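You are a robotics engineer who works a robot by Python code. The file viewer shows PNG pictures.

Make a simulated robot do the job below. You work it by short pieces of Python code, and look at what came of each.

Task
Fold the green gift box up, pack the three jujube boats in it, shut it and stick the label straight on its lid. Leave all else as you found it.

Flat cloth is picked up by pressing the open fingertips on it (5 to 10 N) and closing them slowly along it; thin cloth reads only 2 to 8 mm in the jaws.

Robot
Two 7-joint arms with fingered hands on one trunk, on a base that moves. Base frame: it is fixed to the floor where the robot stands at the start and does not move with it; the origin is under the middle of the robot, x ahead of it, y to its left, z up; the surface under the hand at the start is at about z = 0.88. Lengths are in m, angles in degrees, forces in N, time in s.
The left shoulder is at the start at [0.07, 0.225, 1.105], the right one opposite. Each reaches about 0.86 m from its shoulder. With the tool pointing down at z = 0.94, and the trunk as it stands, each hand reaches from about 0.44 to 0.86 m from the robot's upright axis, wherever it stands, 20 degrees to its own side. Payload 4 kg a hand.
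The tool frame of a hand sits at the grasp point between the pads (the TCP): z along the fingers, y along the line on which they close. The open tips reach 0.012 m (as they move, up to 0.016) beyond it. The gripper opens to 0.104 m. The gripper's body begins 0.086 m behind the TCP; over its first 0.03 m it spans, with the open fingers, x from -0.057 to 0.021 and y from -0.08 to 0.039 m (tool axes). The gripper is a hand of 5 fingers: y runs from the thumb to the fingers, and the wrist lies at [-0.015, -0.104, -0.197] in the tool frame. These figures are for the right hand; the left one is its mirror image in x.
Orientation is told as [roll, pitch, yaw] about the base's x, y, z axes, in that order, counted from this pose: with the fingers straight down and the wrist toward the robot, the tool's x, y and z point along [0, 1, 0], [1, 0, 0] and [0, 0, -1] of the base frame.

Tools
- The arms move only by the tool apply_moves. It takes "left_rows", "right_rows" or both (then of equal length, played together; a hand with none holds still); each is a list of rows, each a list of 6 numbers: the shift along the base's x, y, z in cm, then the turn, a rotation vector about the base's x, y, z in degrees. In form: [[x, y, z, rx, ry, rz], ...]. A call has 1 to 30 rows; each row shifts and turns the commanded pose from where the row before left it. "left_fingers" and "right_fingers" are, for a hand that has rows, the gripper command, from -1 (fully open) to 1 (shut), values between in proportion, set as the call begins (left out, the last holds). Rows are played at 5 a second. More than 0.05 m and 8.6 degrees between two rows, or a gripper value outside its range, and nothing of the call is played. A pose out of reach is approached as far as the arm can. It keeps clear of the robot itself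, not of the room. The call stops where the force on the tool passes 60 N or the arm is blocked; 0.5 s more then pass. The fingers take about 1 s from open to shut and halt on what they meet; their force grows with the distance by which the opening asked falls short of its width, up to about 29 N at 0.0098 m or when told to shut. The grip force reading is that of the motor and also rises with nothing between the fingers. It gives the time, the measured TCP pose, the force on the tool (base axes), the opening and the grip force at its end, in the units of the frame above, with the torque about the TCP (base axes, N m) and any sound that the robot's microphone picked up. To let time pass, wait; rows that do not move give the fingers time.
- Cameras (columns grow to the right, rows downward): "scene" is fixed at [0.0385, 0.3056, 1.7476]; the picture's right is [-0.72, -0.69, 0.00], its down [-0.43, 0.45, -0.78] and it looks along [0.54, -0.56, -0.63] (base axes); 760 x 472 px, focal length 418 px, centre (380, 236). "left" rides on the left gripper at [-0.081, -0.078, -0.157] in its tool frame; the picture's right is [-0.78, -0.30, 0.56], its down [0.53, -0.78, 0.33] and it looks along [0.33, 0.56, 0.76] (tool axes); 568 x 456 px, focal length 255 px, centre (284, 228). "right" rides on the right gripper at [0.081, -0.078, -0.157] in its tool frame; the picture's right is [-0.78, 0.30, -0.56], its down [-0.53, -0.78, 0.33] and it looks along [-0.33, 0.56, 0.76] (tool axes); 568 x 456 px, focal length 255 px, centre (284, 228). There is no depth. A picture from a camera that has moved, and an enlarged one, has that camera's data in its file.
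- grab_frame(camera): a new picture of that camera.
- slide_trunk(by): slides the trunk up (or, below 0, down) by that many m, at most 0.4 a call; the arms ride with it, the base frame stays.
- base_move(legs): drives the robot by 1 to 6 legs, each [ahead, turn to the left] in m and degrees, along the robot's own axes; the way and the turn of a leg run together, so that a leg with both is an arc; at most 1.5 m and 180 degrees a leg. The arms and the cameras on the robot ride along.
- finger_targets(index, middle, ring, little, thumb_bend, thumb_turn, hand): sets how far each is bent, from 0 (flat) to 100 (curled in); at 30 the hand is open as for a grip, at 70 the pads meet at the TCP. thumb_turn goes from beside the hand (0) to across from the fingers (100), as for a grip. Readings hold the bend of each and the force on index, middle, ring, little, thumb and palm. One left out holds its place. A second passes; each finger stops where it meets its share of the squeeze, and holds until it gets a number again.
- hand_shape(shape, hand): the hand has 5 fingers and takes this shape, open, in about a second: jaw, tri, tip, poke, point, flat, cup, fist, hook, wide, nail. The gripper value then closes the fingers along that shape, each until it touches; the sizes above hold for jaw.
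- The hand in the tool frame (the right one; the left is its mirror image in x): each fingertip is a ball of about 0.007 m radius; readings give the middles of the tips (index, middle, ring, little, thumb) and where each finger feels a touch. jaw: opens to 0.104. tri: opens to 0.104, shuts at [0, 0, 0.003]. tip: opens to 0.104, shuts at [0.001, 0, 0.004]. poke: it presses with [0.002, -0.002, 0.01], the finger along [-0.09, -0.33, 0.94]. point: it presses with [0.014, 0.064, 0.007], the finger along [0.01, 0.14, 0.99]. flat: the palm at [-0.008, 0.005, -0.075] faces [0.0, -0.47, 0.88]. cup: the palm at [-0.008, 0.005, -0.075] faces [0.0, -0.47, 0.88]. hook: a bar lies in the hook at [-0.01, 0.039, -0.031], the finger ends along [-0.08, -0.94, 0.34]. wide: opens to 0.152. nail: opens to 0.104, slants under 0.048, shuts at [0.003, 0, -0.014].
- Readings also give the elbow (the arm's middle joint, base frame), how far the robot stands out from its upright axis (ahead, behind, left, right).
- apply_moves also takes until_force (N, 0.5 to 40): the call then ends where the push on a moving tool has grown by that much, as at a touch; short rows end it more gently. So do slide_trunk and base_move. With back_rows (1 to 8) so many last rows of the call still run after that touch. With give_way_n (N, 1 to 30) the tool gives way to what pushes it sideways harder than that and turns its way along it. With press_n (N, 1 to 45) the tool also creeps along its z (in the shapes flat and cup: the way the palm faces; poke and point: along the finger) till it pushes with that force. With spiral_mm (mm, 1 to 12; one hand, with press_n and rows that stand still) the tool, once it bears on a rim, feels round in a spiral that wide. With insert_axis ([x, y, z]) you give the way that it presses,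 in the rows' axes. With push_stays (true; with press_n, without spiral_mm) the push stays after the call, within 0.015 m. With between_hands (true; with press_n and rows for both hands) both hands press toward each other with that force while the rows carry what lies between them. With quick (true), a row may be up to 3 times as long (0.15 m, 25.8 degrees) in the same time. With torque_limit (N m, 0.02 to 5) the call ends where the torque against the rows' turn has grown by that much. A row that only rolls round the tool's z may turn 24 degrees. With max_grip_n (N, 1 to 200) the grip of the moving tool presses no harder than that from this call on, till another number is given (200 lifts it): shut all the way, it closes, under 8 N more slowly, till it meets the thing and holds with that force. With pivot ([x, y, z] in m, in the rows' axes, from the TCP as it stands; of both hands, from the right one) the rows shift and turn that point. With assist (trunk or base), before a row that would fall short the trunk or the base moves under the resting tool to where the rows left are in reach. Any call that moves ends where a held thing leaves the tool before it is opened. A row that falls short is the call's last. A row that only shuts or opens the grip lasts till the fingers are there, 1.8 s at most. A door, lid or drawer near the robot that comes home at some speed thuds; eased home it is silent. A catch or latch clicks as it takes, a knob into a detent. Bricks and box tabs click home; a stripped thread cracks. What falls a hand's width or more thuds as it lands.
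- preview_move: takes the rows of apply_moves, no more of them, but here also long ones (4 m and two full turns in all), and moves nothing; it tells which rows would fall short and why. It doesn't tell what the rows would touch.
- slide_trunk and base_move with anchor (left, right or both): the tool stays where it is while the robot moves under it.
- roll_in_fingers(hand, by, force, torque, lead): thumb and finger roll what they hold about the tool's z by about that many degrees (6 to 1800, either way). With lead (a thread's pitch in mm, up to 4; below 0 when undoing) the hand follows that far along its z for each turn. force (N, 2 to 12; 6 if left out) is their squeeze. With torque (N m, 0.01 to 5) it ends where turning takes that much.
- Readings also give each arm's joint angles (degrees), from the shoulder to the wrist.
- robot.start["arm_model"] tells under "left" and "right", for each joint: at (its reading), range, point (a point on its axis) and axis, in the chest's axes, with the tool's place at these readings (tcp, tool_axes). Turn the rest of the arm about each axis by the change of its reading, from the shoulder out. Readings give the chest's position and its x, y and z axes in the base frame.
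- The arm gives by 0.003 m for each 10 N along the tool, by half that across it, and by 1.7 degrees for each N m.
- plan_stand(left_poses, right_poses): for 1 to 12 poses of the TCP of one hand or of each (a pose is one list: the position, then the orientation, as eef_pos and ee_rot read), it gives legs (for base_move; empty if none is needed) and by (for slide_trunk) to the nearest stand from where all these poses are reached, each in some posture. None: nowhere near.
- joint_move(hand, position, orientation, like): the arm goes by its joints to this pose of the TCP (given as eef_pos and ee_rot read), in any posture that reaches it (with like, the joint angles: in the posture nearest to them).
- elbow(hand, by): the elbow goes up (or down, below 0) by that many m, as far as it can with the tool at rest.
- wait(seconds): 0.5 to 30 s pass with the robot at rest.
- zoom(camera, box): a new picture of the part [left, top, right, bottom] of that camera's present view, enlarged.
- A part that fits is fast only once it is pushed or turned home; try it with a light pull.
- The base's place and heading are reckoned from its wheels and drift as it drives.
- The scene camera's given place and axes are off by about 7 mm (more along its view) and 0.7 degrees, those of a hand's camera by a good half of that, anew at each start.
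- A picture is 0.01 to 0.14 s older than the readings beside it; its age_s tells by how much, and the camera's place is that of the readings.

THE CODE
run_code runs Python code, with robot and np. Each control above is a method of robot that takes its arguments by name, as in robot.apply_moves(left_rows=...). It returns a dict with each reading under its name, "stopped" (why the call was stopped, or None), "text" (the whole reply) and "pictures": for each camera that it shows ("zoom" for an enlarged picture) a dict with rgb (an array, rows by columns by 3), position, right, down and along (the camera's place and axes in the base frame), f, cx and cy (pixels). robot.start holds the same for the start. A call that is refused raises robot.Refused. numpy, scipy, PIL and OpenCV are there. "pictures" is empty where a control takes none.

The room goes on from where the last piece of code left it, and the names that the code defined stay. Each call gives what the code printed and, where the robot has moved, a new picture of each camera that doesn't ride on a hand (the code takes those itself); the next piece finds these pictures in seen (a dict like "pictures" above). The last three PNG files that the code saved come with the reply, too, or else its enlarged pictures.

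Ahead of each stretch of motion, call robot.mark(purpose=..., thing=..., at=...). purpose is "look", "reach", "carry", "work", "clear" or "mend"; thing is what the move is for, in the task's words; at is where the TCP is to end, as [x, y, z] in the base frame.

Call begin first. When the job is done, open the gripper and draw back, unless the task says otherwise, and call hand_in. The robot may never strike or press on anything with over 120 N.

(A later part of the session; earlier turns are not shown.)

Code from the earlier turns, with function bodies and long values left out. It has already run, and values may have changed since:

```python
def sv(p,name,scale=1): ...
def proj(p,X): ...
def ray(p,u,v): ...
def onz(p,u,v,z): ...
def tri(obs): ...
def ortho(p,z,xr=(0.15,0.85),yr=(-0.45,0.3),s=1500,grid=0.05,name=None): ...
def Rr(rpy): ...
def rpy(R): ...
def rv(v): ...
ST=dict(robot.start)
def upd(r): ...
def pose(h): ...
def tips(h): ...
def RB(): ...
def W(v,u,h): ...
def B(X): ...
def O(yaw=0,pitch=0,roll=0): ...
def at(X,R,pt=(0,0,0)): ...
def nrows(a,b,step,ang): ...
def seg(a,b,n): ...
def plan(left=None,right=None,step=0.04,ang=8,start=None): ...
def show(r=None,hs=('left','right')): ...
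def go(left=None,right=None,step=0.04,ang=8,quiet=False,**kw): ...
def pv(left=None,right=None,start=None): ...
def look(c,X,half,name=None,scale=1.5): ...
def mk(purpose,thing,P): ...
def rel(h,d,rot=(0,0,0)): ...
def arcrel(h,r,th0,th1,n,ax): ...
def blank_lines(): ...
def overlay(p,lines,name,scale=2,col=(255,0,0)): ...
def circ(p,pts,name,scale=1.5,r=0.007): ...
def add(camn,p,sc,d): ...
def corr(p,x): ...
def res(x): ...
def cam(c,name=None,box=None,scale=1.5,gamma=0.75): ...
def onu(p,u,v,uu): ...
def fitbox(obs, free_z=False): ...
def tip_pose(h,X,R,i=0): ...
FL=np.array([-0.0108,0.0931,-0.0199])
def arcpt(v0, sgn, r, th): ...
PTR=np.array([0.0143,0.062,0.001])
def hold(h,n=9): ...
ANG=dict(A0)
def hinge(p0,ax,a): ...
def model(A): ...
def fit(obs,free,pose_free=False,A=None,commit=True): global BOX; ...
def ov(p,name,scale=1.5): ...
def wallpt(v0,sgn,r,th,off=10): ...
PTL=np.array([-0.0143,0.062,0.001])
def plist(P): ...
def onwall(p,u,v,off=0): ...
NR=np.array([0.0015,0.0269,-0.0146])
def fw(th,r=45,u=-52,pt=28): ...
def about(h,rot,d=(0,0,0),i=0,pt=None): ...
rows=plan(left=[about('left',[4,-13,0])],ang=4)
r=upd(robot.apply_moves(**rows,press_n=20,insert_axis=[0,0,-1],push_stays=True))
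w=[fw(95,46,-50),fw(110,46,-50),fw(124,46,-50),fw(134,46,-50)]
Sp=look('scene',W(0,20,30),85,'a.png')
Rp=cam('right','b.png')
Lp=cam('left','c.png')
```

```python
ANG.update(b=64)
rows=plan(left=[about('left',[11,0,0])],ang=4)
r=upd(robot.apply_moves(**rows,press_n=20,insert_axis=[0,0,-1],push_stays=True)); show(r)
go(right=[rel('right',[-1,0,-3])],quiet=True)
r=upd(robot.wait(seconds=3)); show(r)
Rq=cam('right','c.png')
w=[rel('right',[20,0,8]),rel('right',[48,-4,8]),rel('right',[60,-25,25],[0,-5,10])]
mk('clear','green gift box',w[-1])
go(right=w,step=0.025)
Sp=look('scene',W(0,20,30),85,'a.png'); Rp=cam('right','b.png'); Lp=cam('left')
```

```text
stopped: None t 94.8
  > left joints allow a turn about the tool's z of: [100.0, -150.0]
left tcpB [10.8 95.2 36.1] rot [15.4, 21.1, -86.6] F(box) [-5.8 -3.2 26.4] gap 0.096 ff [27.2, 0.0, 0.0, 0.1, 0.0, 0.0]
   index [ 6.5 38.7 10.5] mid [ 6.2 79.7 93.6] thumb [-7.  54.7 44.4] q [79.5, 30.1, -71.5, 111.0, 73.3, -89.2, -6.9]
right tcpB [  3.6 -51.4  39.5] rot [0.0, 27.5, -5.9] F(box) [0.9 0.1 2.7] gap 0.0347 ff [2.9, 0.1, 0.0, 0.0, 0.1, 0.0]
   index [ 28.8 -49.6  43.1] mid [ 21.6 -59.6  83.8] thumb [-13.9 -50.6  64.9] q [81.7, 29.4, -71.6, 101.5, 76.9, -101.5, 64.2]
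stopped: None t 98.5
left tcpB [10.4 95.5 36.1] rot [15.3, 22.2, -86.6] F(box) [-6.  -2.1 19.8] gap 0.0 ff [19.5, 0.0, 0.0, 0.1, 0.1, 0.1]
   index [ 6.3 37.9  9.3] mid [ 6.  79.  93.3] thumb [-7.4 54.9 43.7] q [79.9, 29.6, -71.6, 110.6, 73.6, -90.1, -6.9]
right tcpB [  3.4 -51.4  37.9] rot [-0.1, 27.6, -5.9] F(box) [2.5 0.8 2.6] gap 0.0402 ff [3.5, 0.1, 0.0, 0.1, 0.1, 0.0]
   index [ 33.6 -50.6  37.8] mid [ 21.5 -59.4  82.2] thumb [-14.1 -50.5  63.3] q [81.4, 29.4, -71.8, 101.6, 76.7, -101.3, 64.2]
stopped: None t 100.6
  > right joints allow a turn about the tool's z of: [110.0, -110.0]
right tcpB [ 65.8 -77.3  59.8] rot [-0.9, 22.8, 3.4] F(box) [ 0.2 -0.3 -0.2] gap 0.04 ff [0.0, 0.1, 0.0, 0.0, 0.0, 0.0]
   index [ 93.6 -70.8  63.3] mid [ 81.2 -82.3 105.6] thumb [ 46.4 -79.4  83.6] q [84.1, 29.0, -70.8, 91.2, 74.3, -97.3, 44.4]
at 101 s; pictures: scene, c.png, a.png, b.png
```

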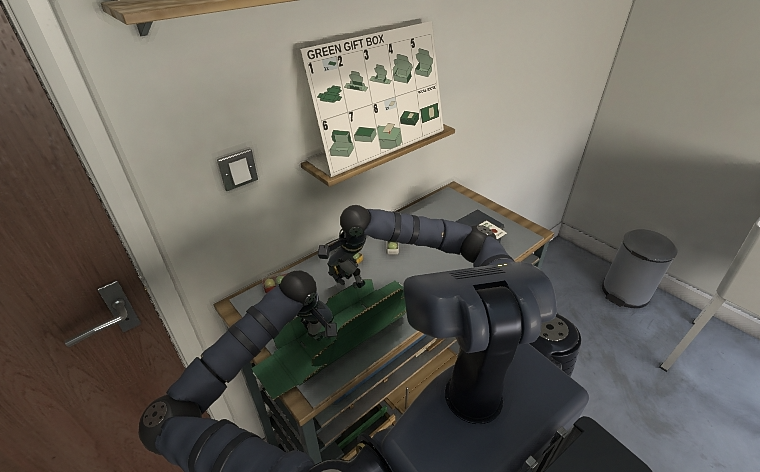

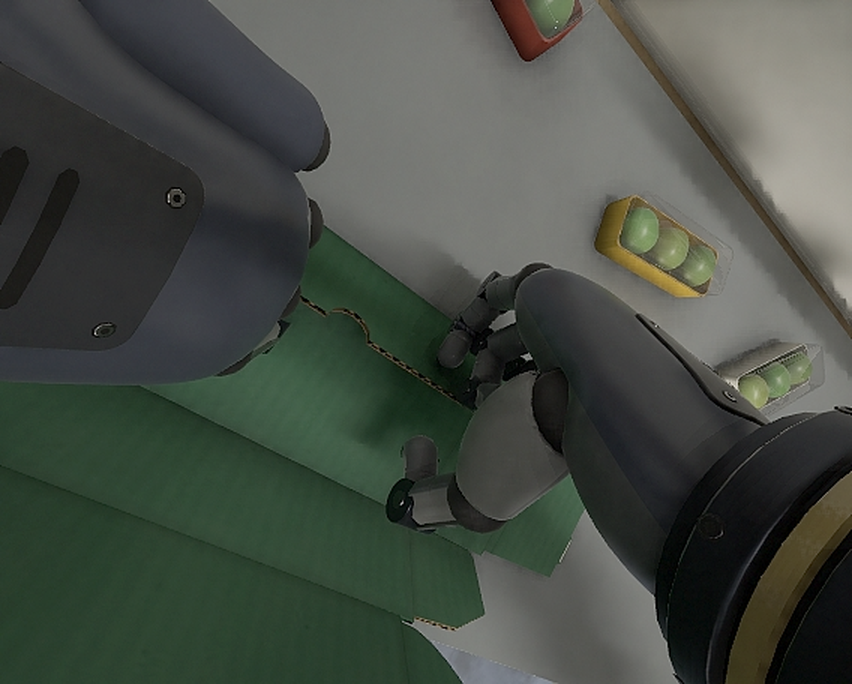

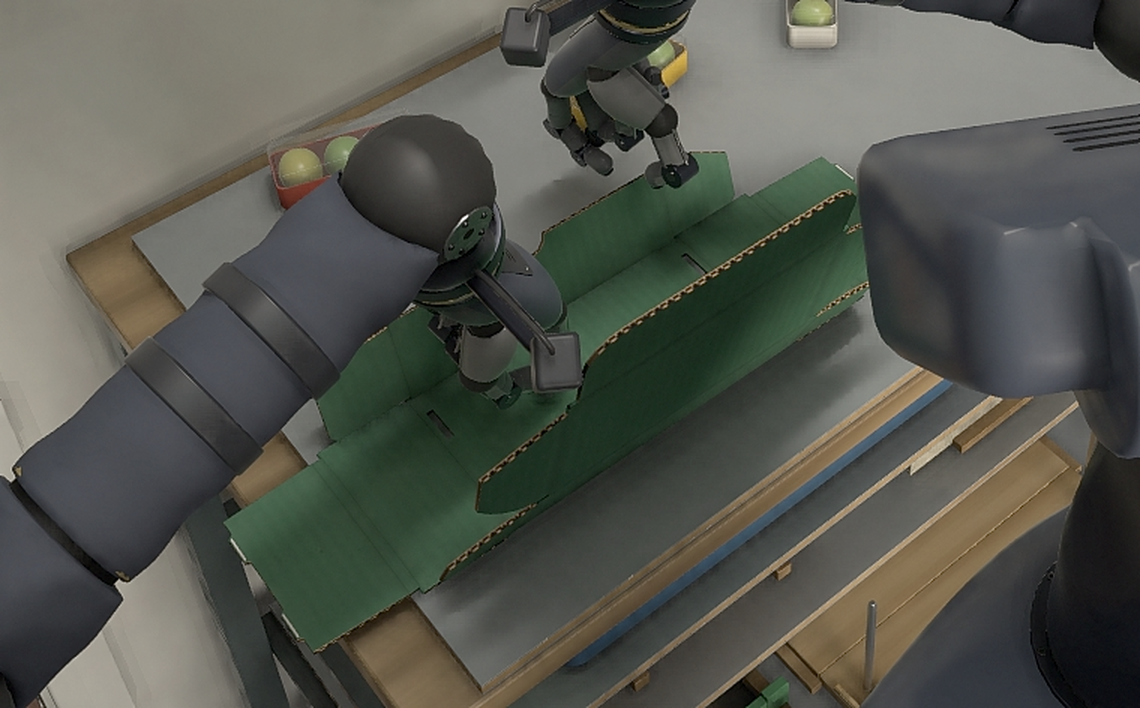

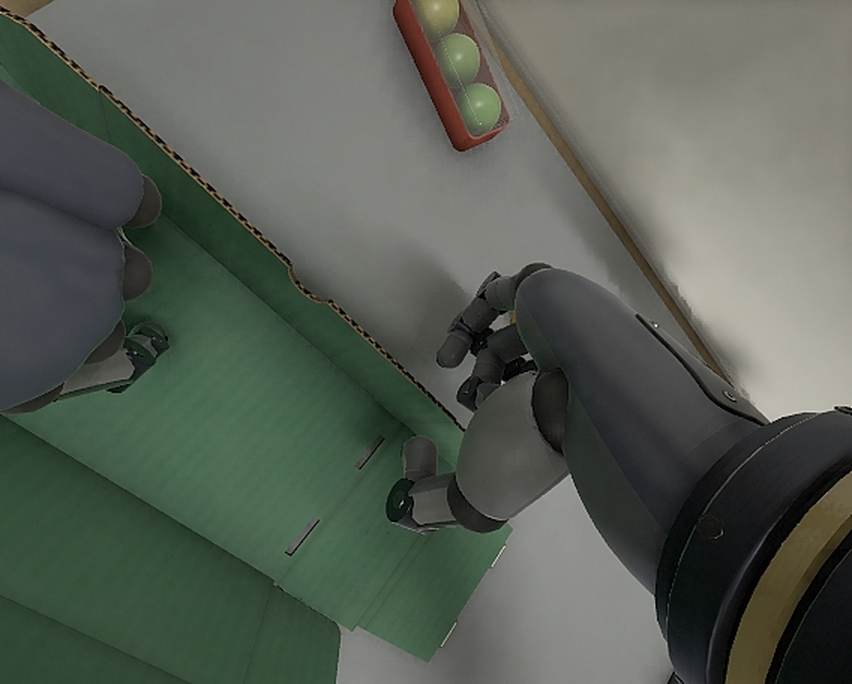

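```python
ANG.update(f=75,b=64)
fit([(Rq,1.5,dict(nL=(327,313),nR=(369,343)))],['f'],False,commit=False)
fit([(Rp,1.5,dict(nL=(289,264),nR=(330,302),FtopL=(101,88),slotFR=(371,453),slotBR=(302,537),inBR=(429,662),inFR=(512,528))),
     (Sp,1.5,dict(inBL=(317,652),inFL=(225,521),eFR2=(726,152),inFR=(822,156),nR=(543,231),eBL2=(446,570),dL1=(479,483),lidtipL=(569,408)))],['b','l','f'],True)
ov(Sp,'a.png');ov(Rp,'b.png');ov(Lp,'c.png')
```

```text
{'f': 138.6} c [ 0.581  -0.1225  0.8905] yaw -6.4 res [-0.8 -0.4 -0.9 -1.5]
{'b': 61.4, 'l': 13.2, 'f': 77.2} c [ 0.5808 -0.1227  0.8905] yaw -6.4 res [ 0.6  0.5 -0.4 -0.   0.7  0.1 -1.1 -0.7  0.2 -1.4 -2.2 -1.1 -0.9  0.6
 -1.2 -0.7  0.   0.4 -0.6  0.4 -0.2  0.5  0.4  0.9  2.7 -0.5  2.3 -0.6
  0.3 -0.4]
at 101 s; pictures: a.png, b.png, c.png
```

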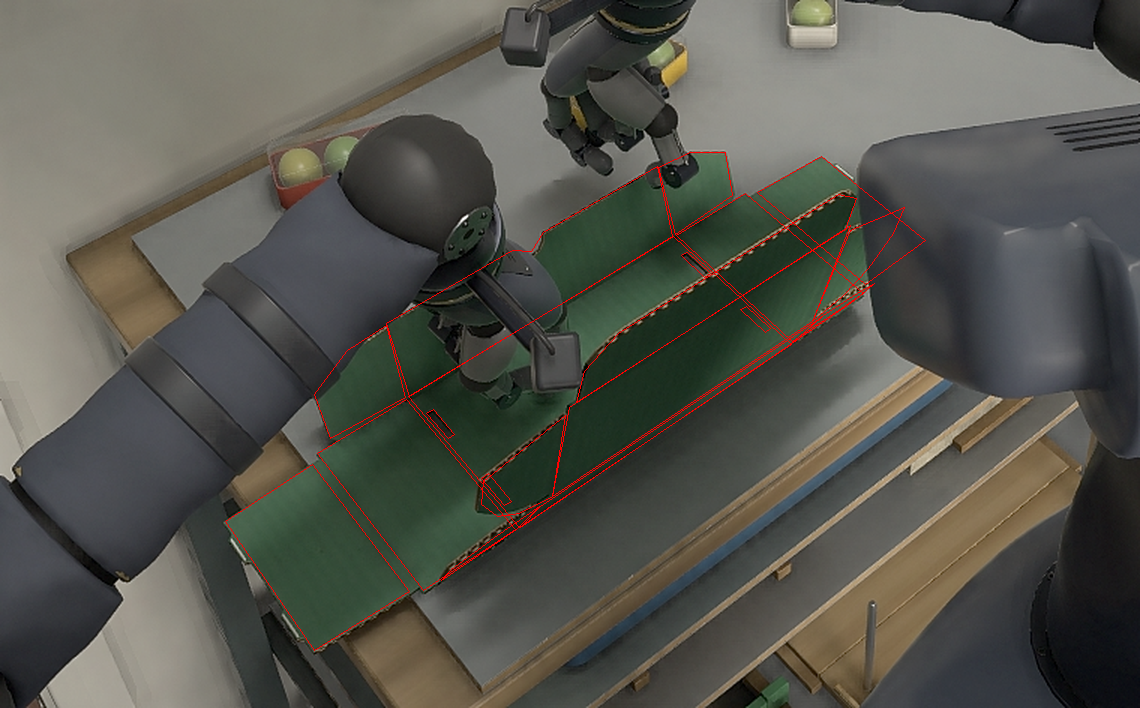

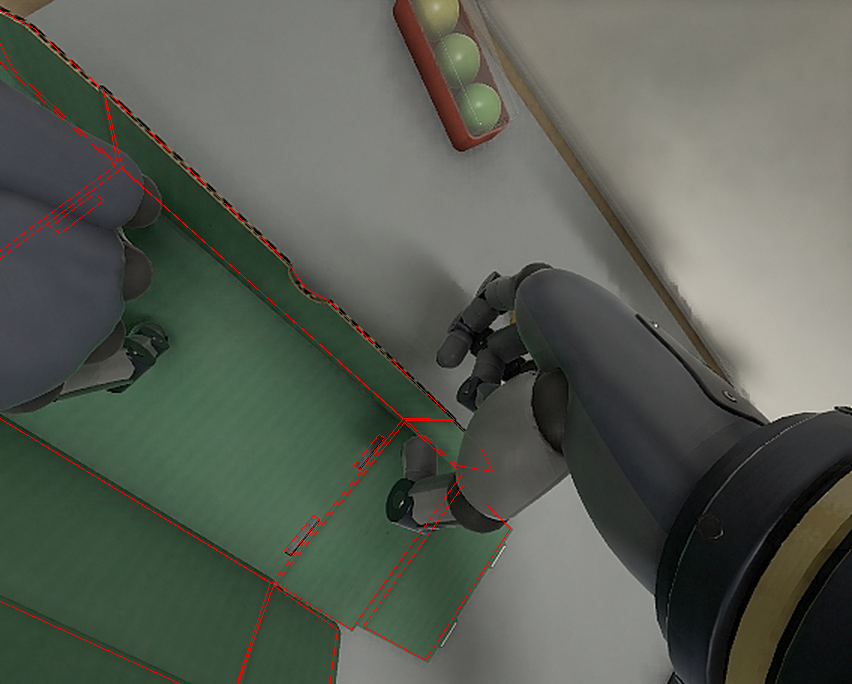

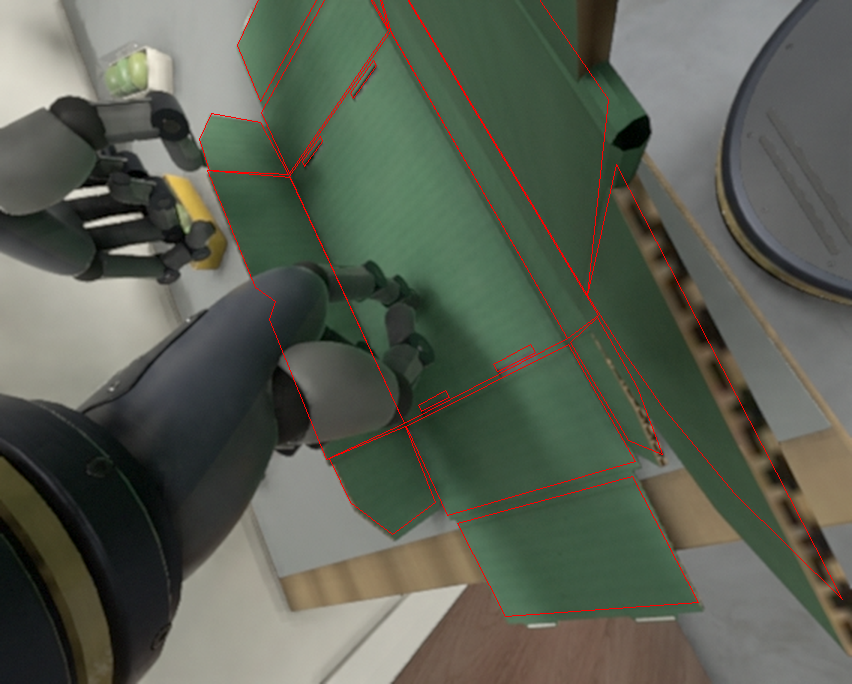

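```python
ANG.update(b=63,l=10)
def earpt(front,s_,th,e,s,rho=38,off=10):
    sg=1 if front else -1; t=np.radians(th); e=np.radians(e)
    w=np.array([sg*np.cos(t),np.sin(t)]); n=np.array([-sg*np.sin(t),np.cos(t)])
    vh=np.array([sg*59.5,0])+s*w+(rho*np.sin(e)-off*np.cos(e))*n
    return vh[0],s_*(100.7+rho*np.cos(e)+off*np.sin(e)),vh[1]
Lw=[at(W(2,48,45),O(-87,10,4),PTL),at(W(30,150,75),O(-90),PTL),at(W(92,178,45),O(-90),PTL)]
Rw=[at(W(115,-75,65),O(15,18),PTR),at(W(45,-75,72),O(65,5),PTR),at(W(-5,-48,25),O(90),PTR)]
pv(left=Lw,right=Rw)
mk('reach','green gift box',Rw[-1])
go(left=Lw,right=Rw,quiet=True)
r=upd(robot.hand_shape(shape='point',hand='right'))
hold('right',18)
r=upd(robot.finger_targets(index=0,hand='left')); show(r,['left'])
Sp=look('scene',W(0,40,30),85); Rp=cam('right'); Lp=cam('left')
ov(Sp,'a.png');ov(Rp,'b.png');ov(Lp,'c.png')
```

```text
every row is in reach
left fingertips at the last pose, as now bent (base frame): [[0.697, 0.049, 0.924], [0.727, 0.113, 0.985], [0.743, 0.114, 0.99], [0.755, 0.112, 0.994], [0.696, 0.079, 0.952]]
right fingertips at the last pose, as now bent (base frame): [[0.579, -0.208, 0.929], [0.586, -0.238, 0.962], [0.601, -0.243, 0.97], [0.612, -0.246, 0.977], [0.573, -0.26, 0.93]]
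stopped: None t 108.1
  > right joints allow a turn about the tool's z of: [190.0, -140.0]
right tcpB [  10.4 -110.5    4.1] rot [-0.1, -1.1, 83.7] F(box) [ 0.5 -4.5 12.9] gap 0.0957 ff [13.0, 0.1, 0.0, 0.0, 0.0, 0.0]
   index [ -3. -46.   7.] mid [  19.  -118.8   62. ] thumb [ -7.9 -80.1  31.2] q [65.1, 46.0, -58.2, 99.4, 102.4, -78.7, -46.3]
stopped: None t 110.2
left tcpB [111.8 245.5  36.3] rot [0.6, 2.9, -96.5] F(box) [ 0.2 -0.1 -0.3] gap 0.0517 ff [0.0, 0.0, 0.0, 0.1, 0.0, 0.0]
   index [ 99.1 146.7  57.6] mid [119.9 249.7  95.3] thumb [ 93.4 212.9  61.2] q [71.7, 44.3, -55.6, 79.7, 100.7, -88.0, -53.8]
at 110 s; pictures: scene, a.png, b.png, c.png
```

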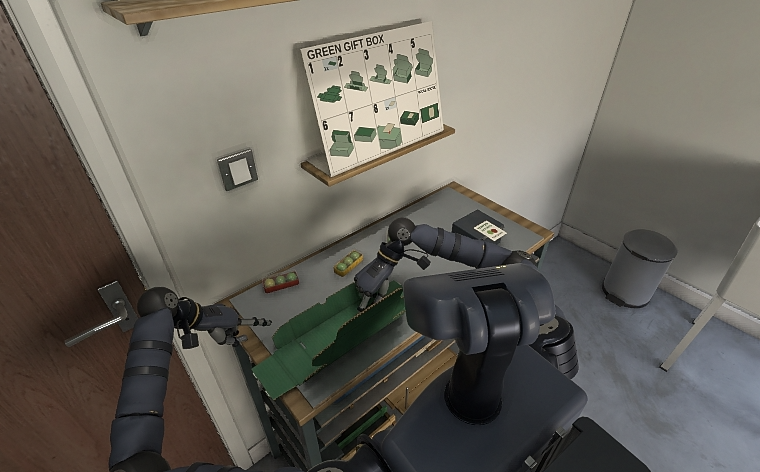

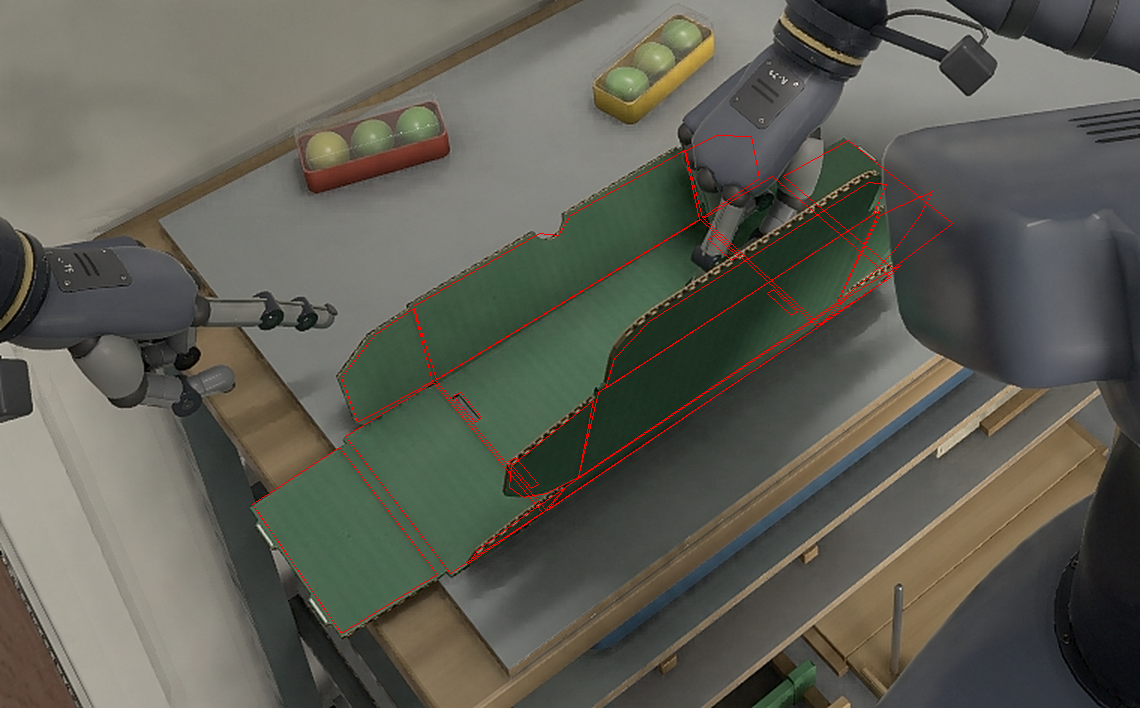

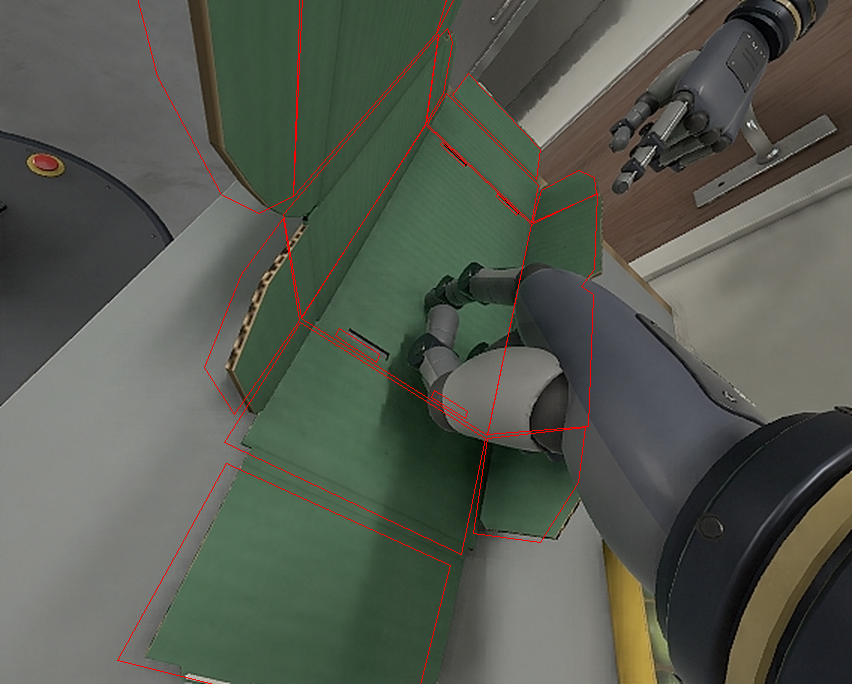

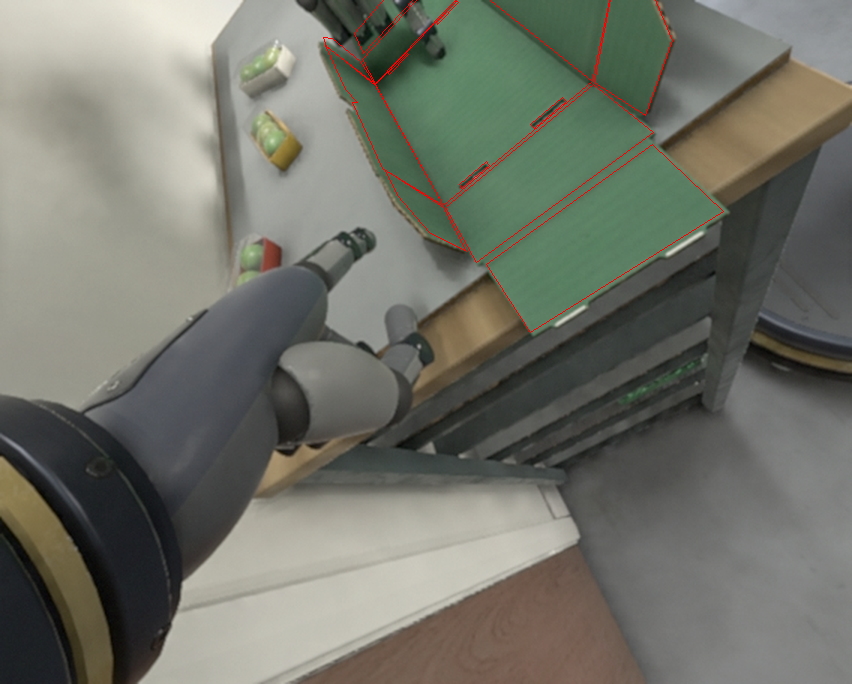

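```python
def earpath(front,s_,th,FT,yaw,emax=135):
    w=[]
    for e,s,dth in ((0,26,0),(25,22,0),(50,18,0),(75,15,0),(100,14,0),(120,14,-3),(emax,14,-7)):
        v,u,h=earpt(front,s_,th+dth,e,s,off=(17 if e==0 else 10)); w.append(at(W(v,u,max(h,20)),O(yaw),FT))
    return w
w=earpath(True,1,77,FL,-90)
for P in w: print(B(P[0]+P[1]@FL))
mk('work','green gift box',w[-1])
go(left=w,step=0.02); show(None,['right'])
Sp=look('scene',W(0,80,30),55,'a.png'); Rp=cam('right'); Lp=cam('left','c.png')
```

```text
[ 81.9 138.7  21.5]
[ 57.6 139.4  23. ]
[ 41.4 132.8  22.6]
[ 29.6 120.2  22.3]
[ 24.5 103.9  22.5]
[26.9 90.4 23.9]
[32.4 80.9 24.8]
stopped: None t 112.7
  > left joints allow a turn about the tool's z of: [140.0, -190.0]
left tcpB [ 43.6 173.3   3.9] rot [0.0, 0.0, -96.6] F(box) [-0.1  0.6  1.8] gap 0.0511 ff [0.5, 0.0, 0.1, 0.0, 0.0, 0.1]
   index [39.3 77.2 27.7] mid [ 52.3 180.4  62.5] thumb [ 25.5 141.9  30.6] q [63.9, 46.0, -56.4, 98.9, 98.0, -77.6, -40.3]
right tcpB [  10.5 -109.6    4.6] rot [-0.2, -1.9, 83.7] F(box) [-0.1 -5.1 17.7] gap 0.0001 ff [17.5, 0.1, 0.0, 0.0, 0.1, 0.1]
   index [ -3.9 -46.6   6.7] mid [  19.  -118.7   62.4] thumb [ -7.9 -79.5  32.1] q [64.5, 46.1, -58.0, 99.2, 102.7, -78.3, -46.9]
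at 114 s; pictures: scene, a.png, c.png
```

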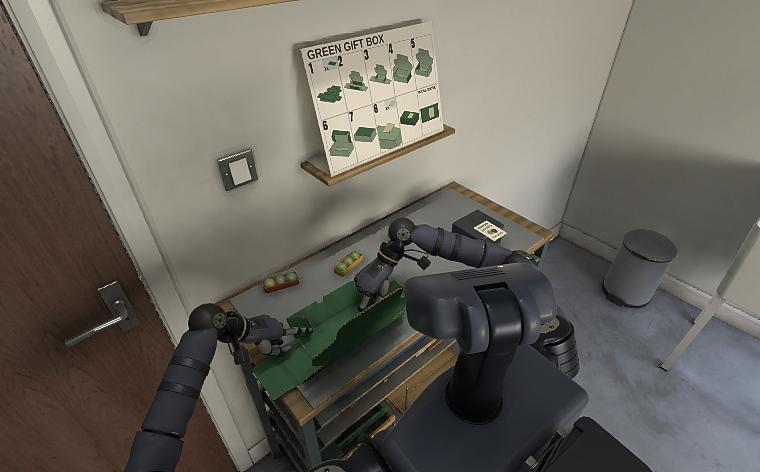

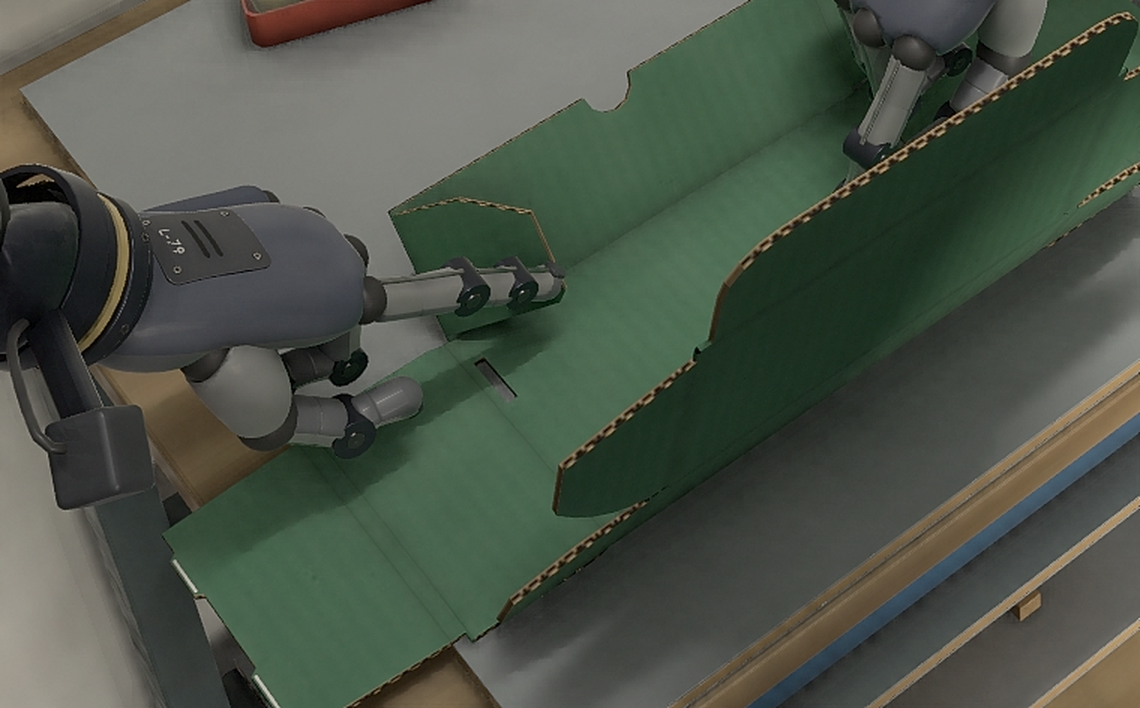

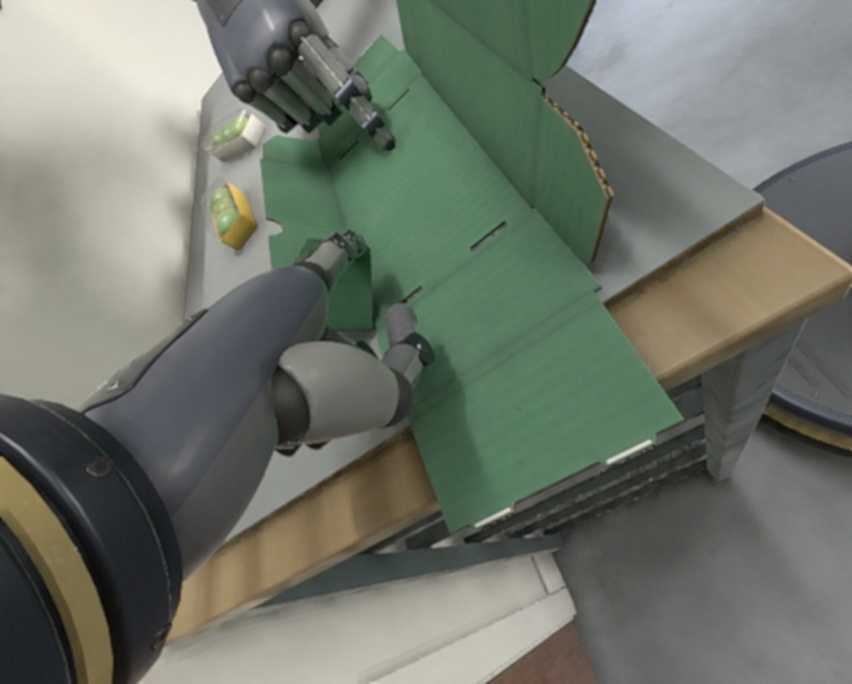

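```python
ANG.update(eFL=130,f=70)
fit([(Lp,1.5,dict(inBL=(683,419),inFL=(451,534),eBL2=(610,196),slotBL=(489,235),nR=(268,220),eFR2=(272,137))),
     (Sp,1.5,dict(FtopL=(389,212),nL=(581,101),nR=(630,72),eFL2=(531,213),eFL1=(460,200),eFL3=(564,300),slotFL=(496,379),inFL=(164,535)))],['b','f','eFL'],True)
ov(Sp,'a.png')
```

```text
{'b': 62.6, 'f': 57.0, 'eFL': 139.3} c [ 0.5811 -0.1211  0.8905] yaw -5.8 res [-0.8 -1.3 -0.5 -1.7 -0.2 -0.6 -1.1  0.6 -1.1 -2.4  5.7 -0.6 -0.3  0.6
 -0.  -0.1 -0.8  0.5 -0.7  0.4 -2.9  0.2  0.2 -2.6 -0.1  1.5 -0.3  0.9]
at 114 s; pictures: a.png
```

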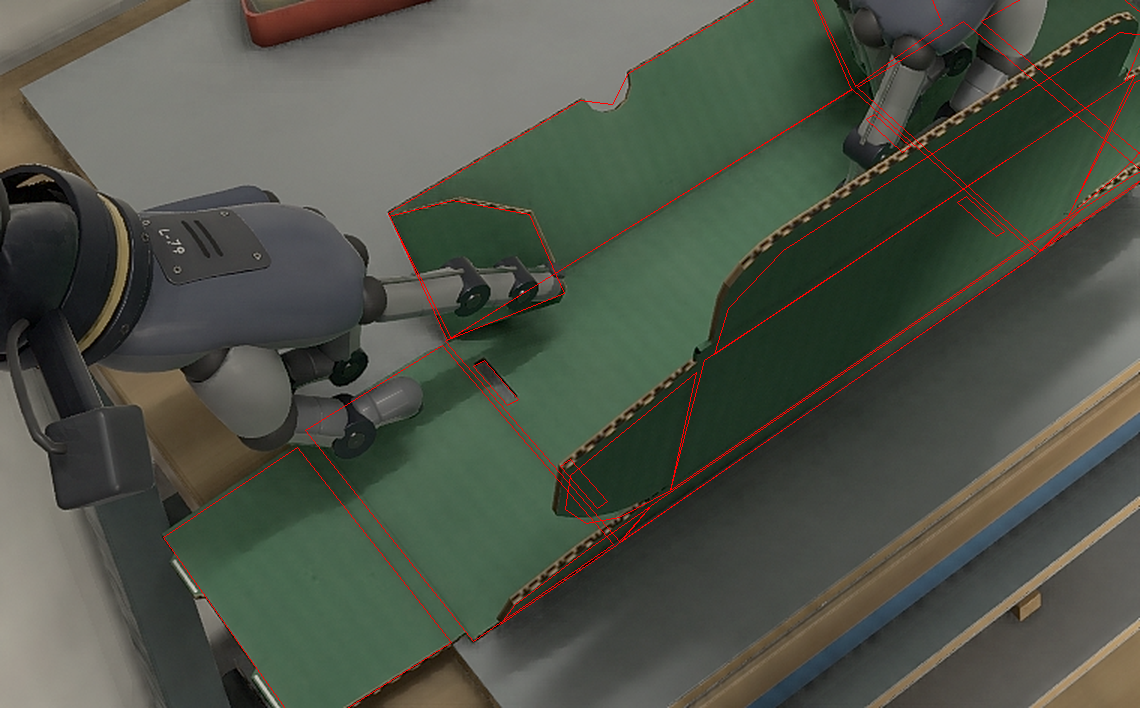

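```python
def erect(front,u,ths,FT,yaw,r=42,pitch=0):
    sg=1 if front else -1; w=[]
    for th in ths:
        v,h=wallpt(sg*59.5,sg,r,th); w.append(at(W(v,u,h),O(yaw,pitch),FT))
    return w
w=[at(W(28,100,27),O(-90),FL),at(W(45,138,30),O(-90),FL),at(W(100,128,32),O(-90),FL),at(W(104,90,32),O(-90),FL)]+erect(True,90,(65,80,93),FL,-90)
mk('work','green gift box',w[-1])
go(left=w,step=0.03)
Sq=look('scene',W(0,80,30),55,'b.png')
w=[at(W(92,105,42),O(-90),FL),at(W(70,160,36),O(-90),FL),at(W(-50,178,26),O(-90),FL),at(W(-88,168,22),O(-90),FL)]
w2=earpath(False,1,63,FL,-90,130)
mk('work','green gift box',w2[-1])
go(left=w,quiet=True)
Sr=look('scene',W(0,80,30),55,'c.png')
go(left=w2,step=0.02)
Sp=look('scene',W(0,80,30),55,'a.png'); Rp=cam('right'); Lp=cam('left')
```

```text
stopped: None t 116.3
  > left joints allow a turn about the tool's z of: [130.0, -200.0]
left tcpB [ 77.3 185.1  23.4] rot [-0.2, 0.0, -95.3] F(box) [-0.  -0.7 -0.1] gap 0.0569 ff [0.0, 0.0, 0.0, 0.0, 0.0, 0.1]
   index [58.7 82.1 57.2] mid [ 86.1 192.3  82. ] thumb [ 59.6 153.5  50.2] q [67.9, 44.1, -56.0, 91.0, 99.8, -81.2, -43.6]
stopped: None t 121.0
  > left joints allow a turn about the tool's z of: [160.0, -170.0]
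left tcpB [-25.4 183.8  13.9] rot [0.2, -1.5, -96.4] F(box) [-4.2 16.5  4.3] gap 0.0447 ff [28.8, 0.1, 0.1, 0.0, 0.0, 0.1]
   index [-31.2  95.7  32.5] mid [-16.8 192.5  72.4] thumb [-43.8 153.4  41.4] q [60.2, 55.7, -53.8, 115.6, 100.2, -73.9, -33.2]
at 121 s; pictures: scene, b.png, c.png, a.png
```

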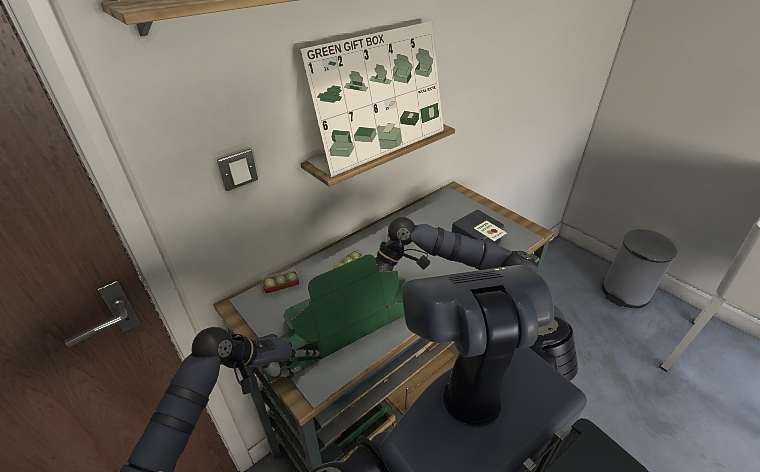

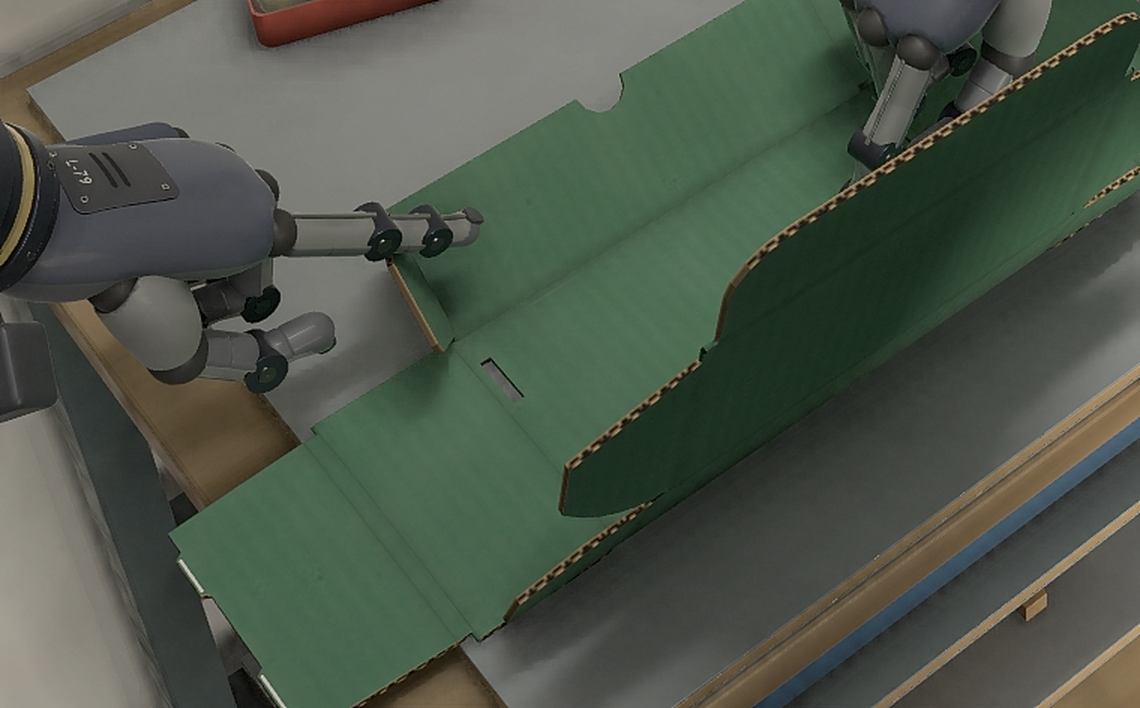

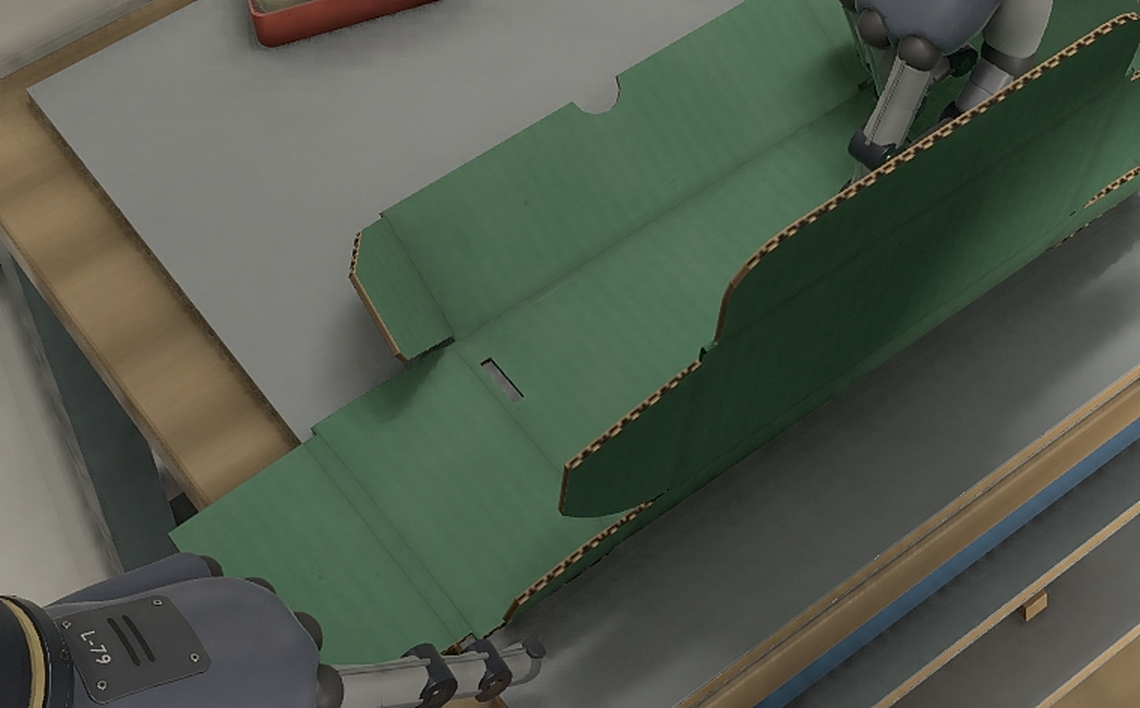

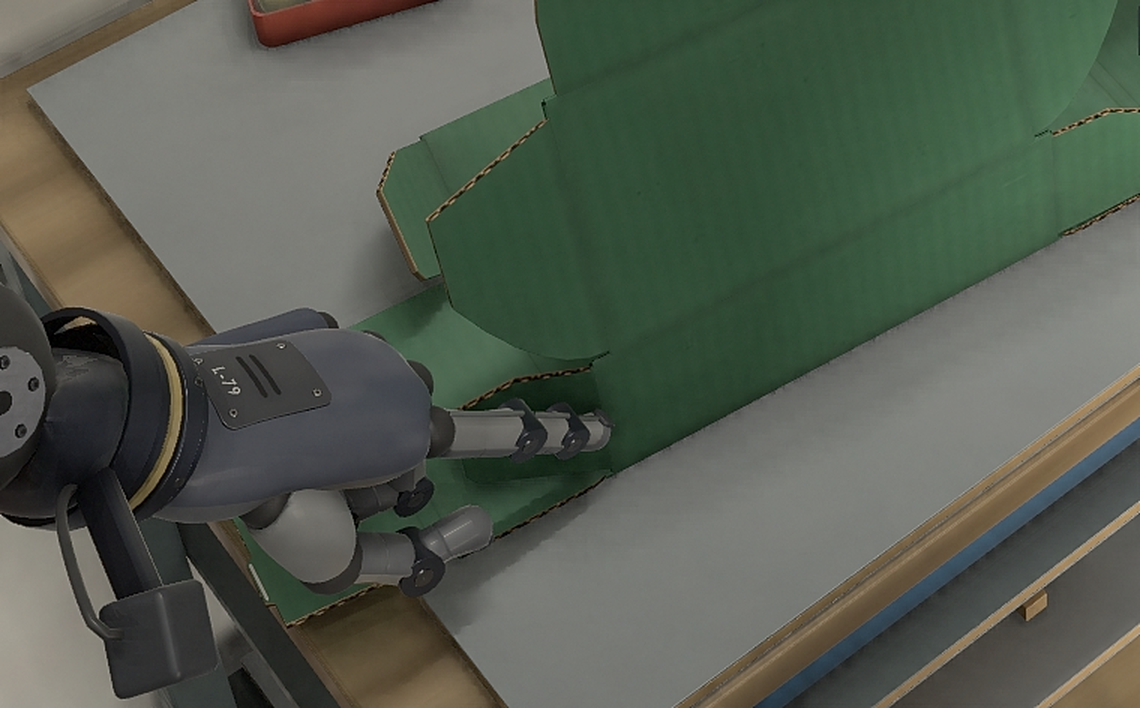

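```python
show(None); print(ST['left_bend'],ST['left_fingertips'])
sv(Rp,'a.png',1.5);sv(Lp,'b.png',1.5)
```

```text
left tcpB [-25.4 183.8  13.9] rot [0.2, -1.5, -96.4] F(box) [-4.2 16.5  4.3] gap 0.0447 ff [28.8, 0.1, 0.1, 0.0, 0.0, 0.1]
   index [-31.2  95.7  32.5] mid [-16.8 192.5  72.4] thumb [-43.8 153.4  41.4] q [60.2, 55.7, -53.8, 115.6, 100.2, -73.9, -33.2]
right tcpB [   9.2 -111.6    6.1] rot [-0.2, -1.8, 83.4] F(box) [ 3.  -5.  19.2] gap 0.0959 ff [18.7, 0.1, 0.0, 0.0, 0.0, 0.0]
   index [ -2.6 -52.7   7.5] mid [  17.6 -120.7   63.9] thumb [ -8.6 -81.2  33.5] q [64.9, 46.3, -57.7, 99.2, 102.9, -78.4, -46.5]
[7.0, 100.0, 100.0, 100.0, 99.0, 87.0] [[-0.0048, 0.0887, -0.0163], [0.0087, -0.0072, -0.0586], [0.0251, -0.0105, -0.0636], [0.0373, -0.0097, -0.0673], [-0.018, 0.0314, -0.0267]]
at 121 s; pictures: a.png, b.png
```

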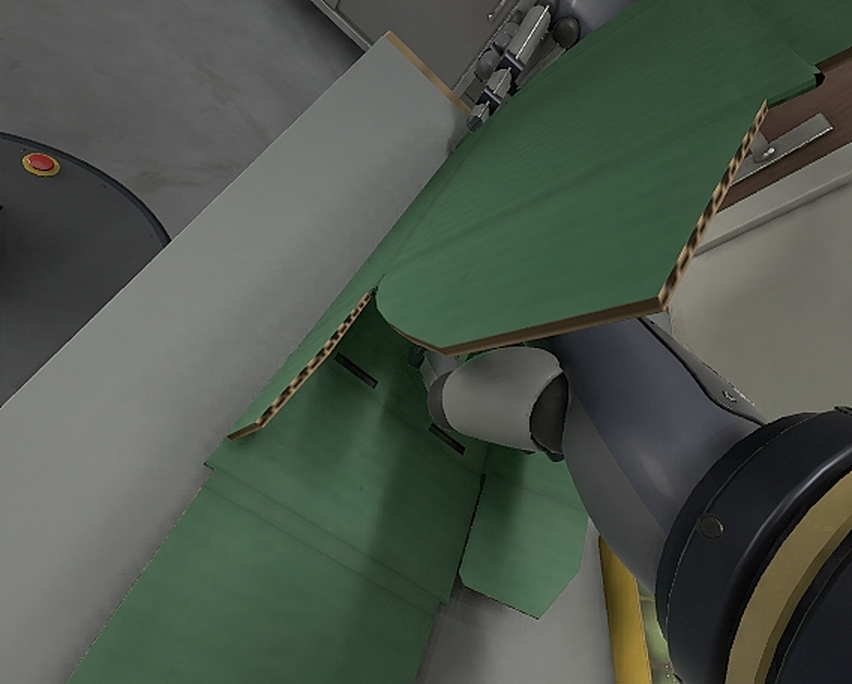

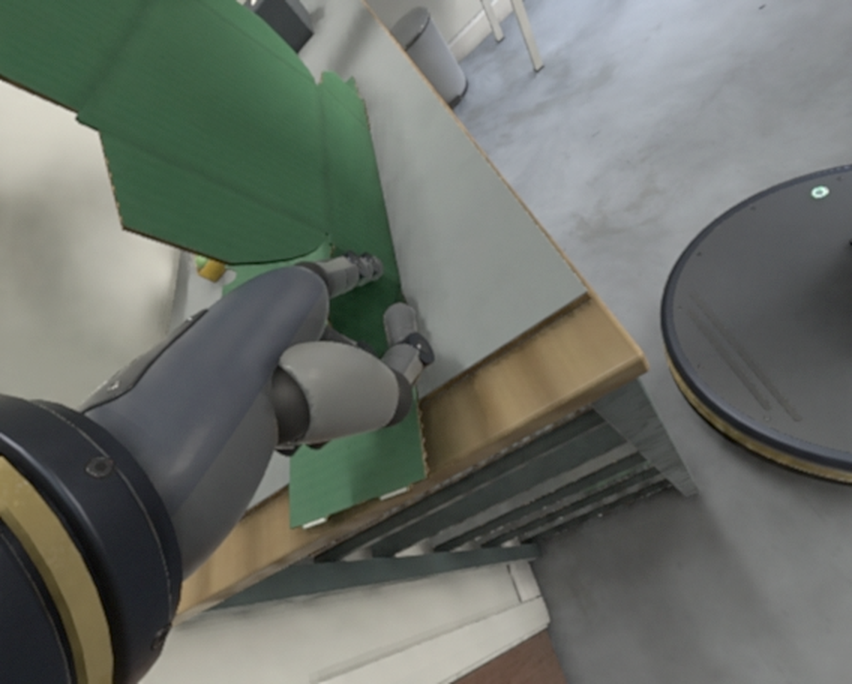

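```python
w=[rel('left',[-8,20,0]),rel('left',[-45,55,3])]
mk('mend','green gift box',w[-1])
go(left=w,step=0.02); show(None,['right']); print(ST['left_bend'],ST['left_fingertips'])
Sp=look('scene',W(0,40,30),70,'a.png'); Rp=cam('right','b.png'); Lp=cam('left','c.png')
```

```text
stopped: None t 122.5
  > left joints allow a turn about the tool's z of: [170.0, -50.0]
left tcpB [-70.3 229.9  13.6] rot [0.2, 0.0, -95.6] F(box) [ 0.3 -0.3  0.4] gap 0.0497 ff [0.0, 0.0, 0.1, 0.0, 0.0, 0.0]
   index [-81.8 133.6  38.4] mid [-61.9 237.1  72.3] thumb [-88.4 198.4  40.3] q [55.3, 68.6, -50.4, 125.0, 104.6, -71.4, -35.2]
right tcpB [  10.4 -112.1    4.6] rot [-0.1, -1.7, 83.5] F(box) [ 1.  -6.3 15.3] gap 0.0001 ff [16.3, 0.0, 0.0, 0.0, 0.1, 0.0]
   index [ -3.4 -48.6   7.6] mid [  18.9 -121.1   62.4] thumb [ -7.5 -81.6  32. ] q [64.9, 46.1, -57.8, 99.1, 102.7, -78.6, -46.5]
[1.0, 100.0, 100.0, 100.0, 99.0, 87.0] [[-0.0116, 0.0962, -0.0248], [0.0087, -0.0072, -0.0586], [0.0251, -0.0105, -0.0636], [0.0373, -0.0097, -0.0673], [-0.018, 0.0314, -0.0267]]
at 122 s; pictures: scene, a.png, b.png, c.png
```

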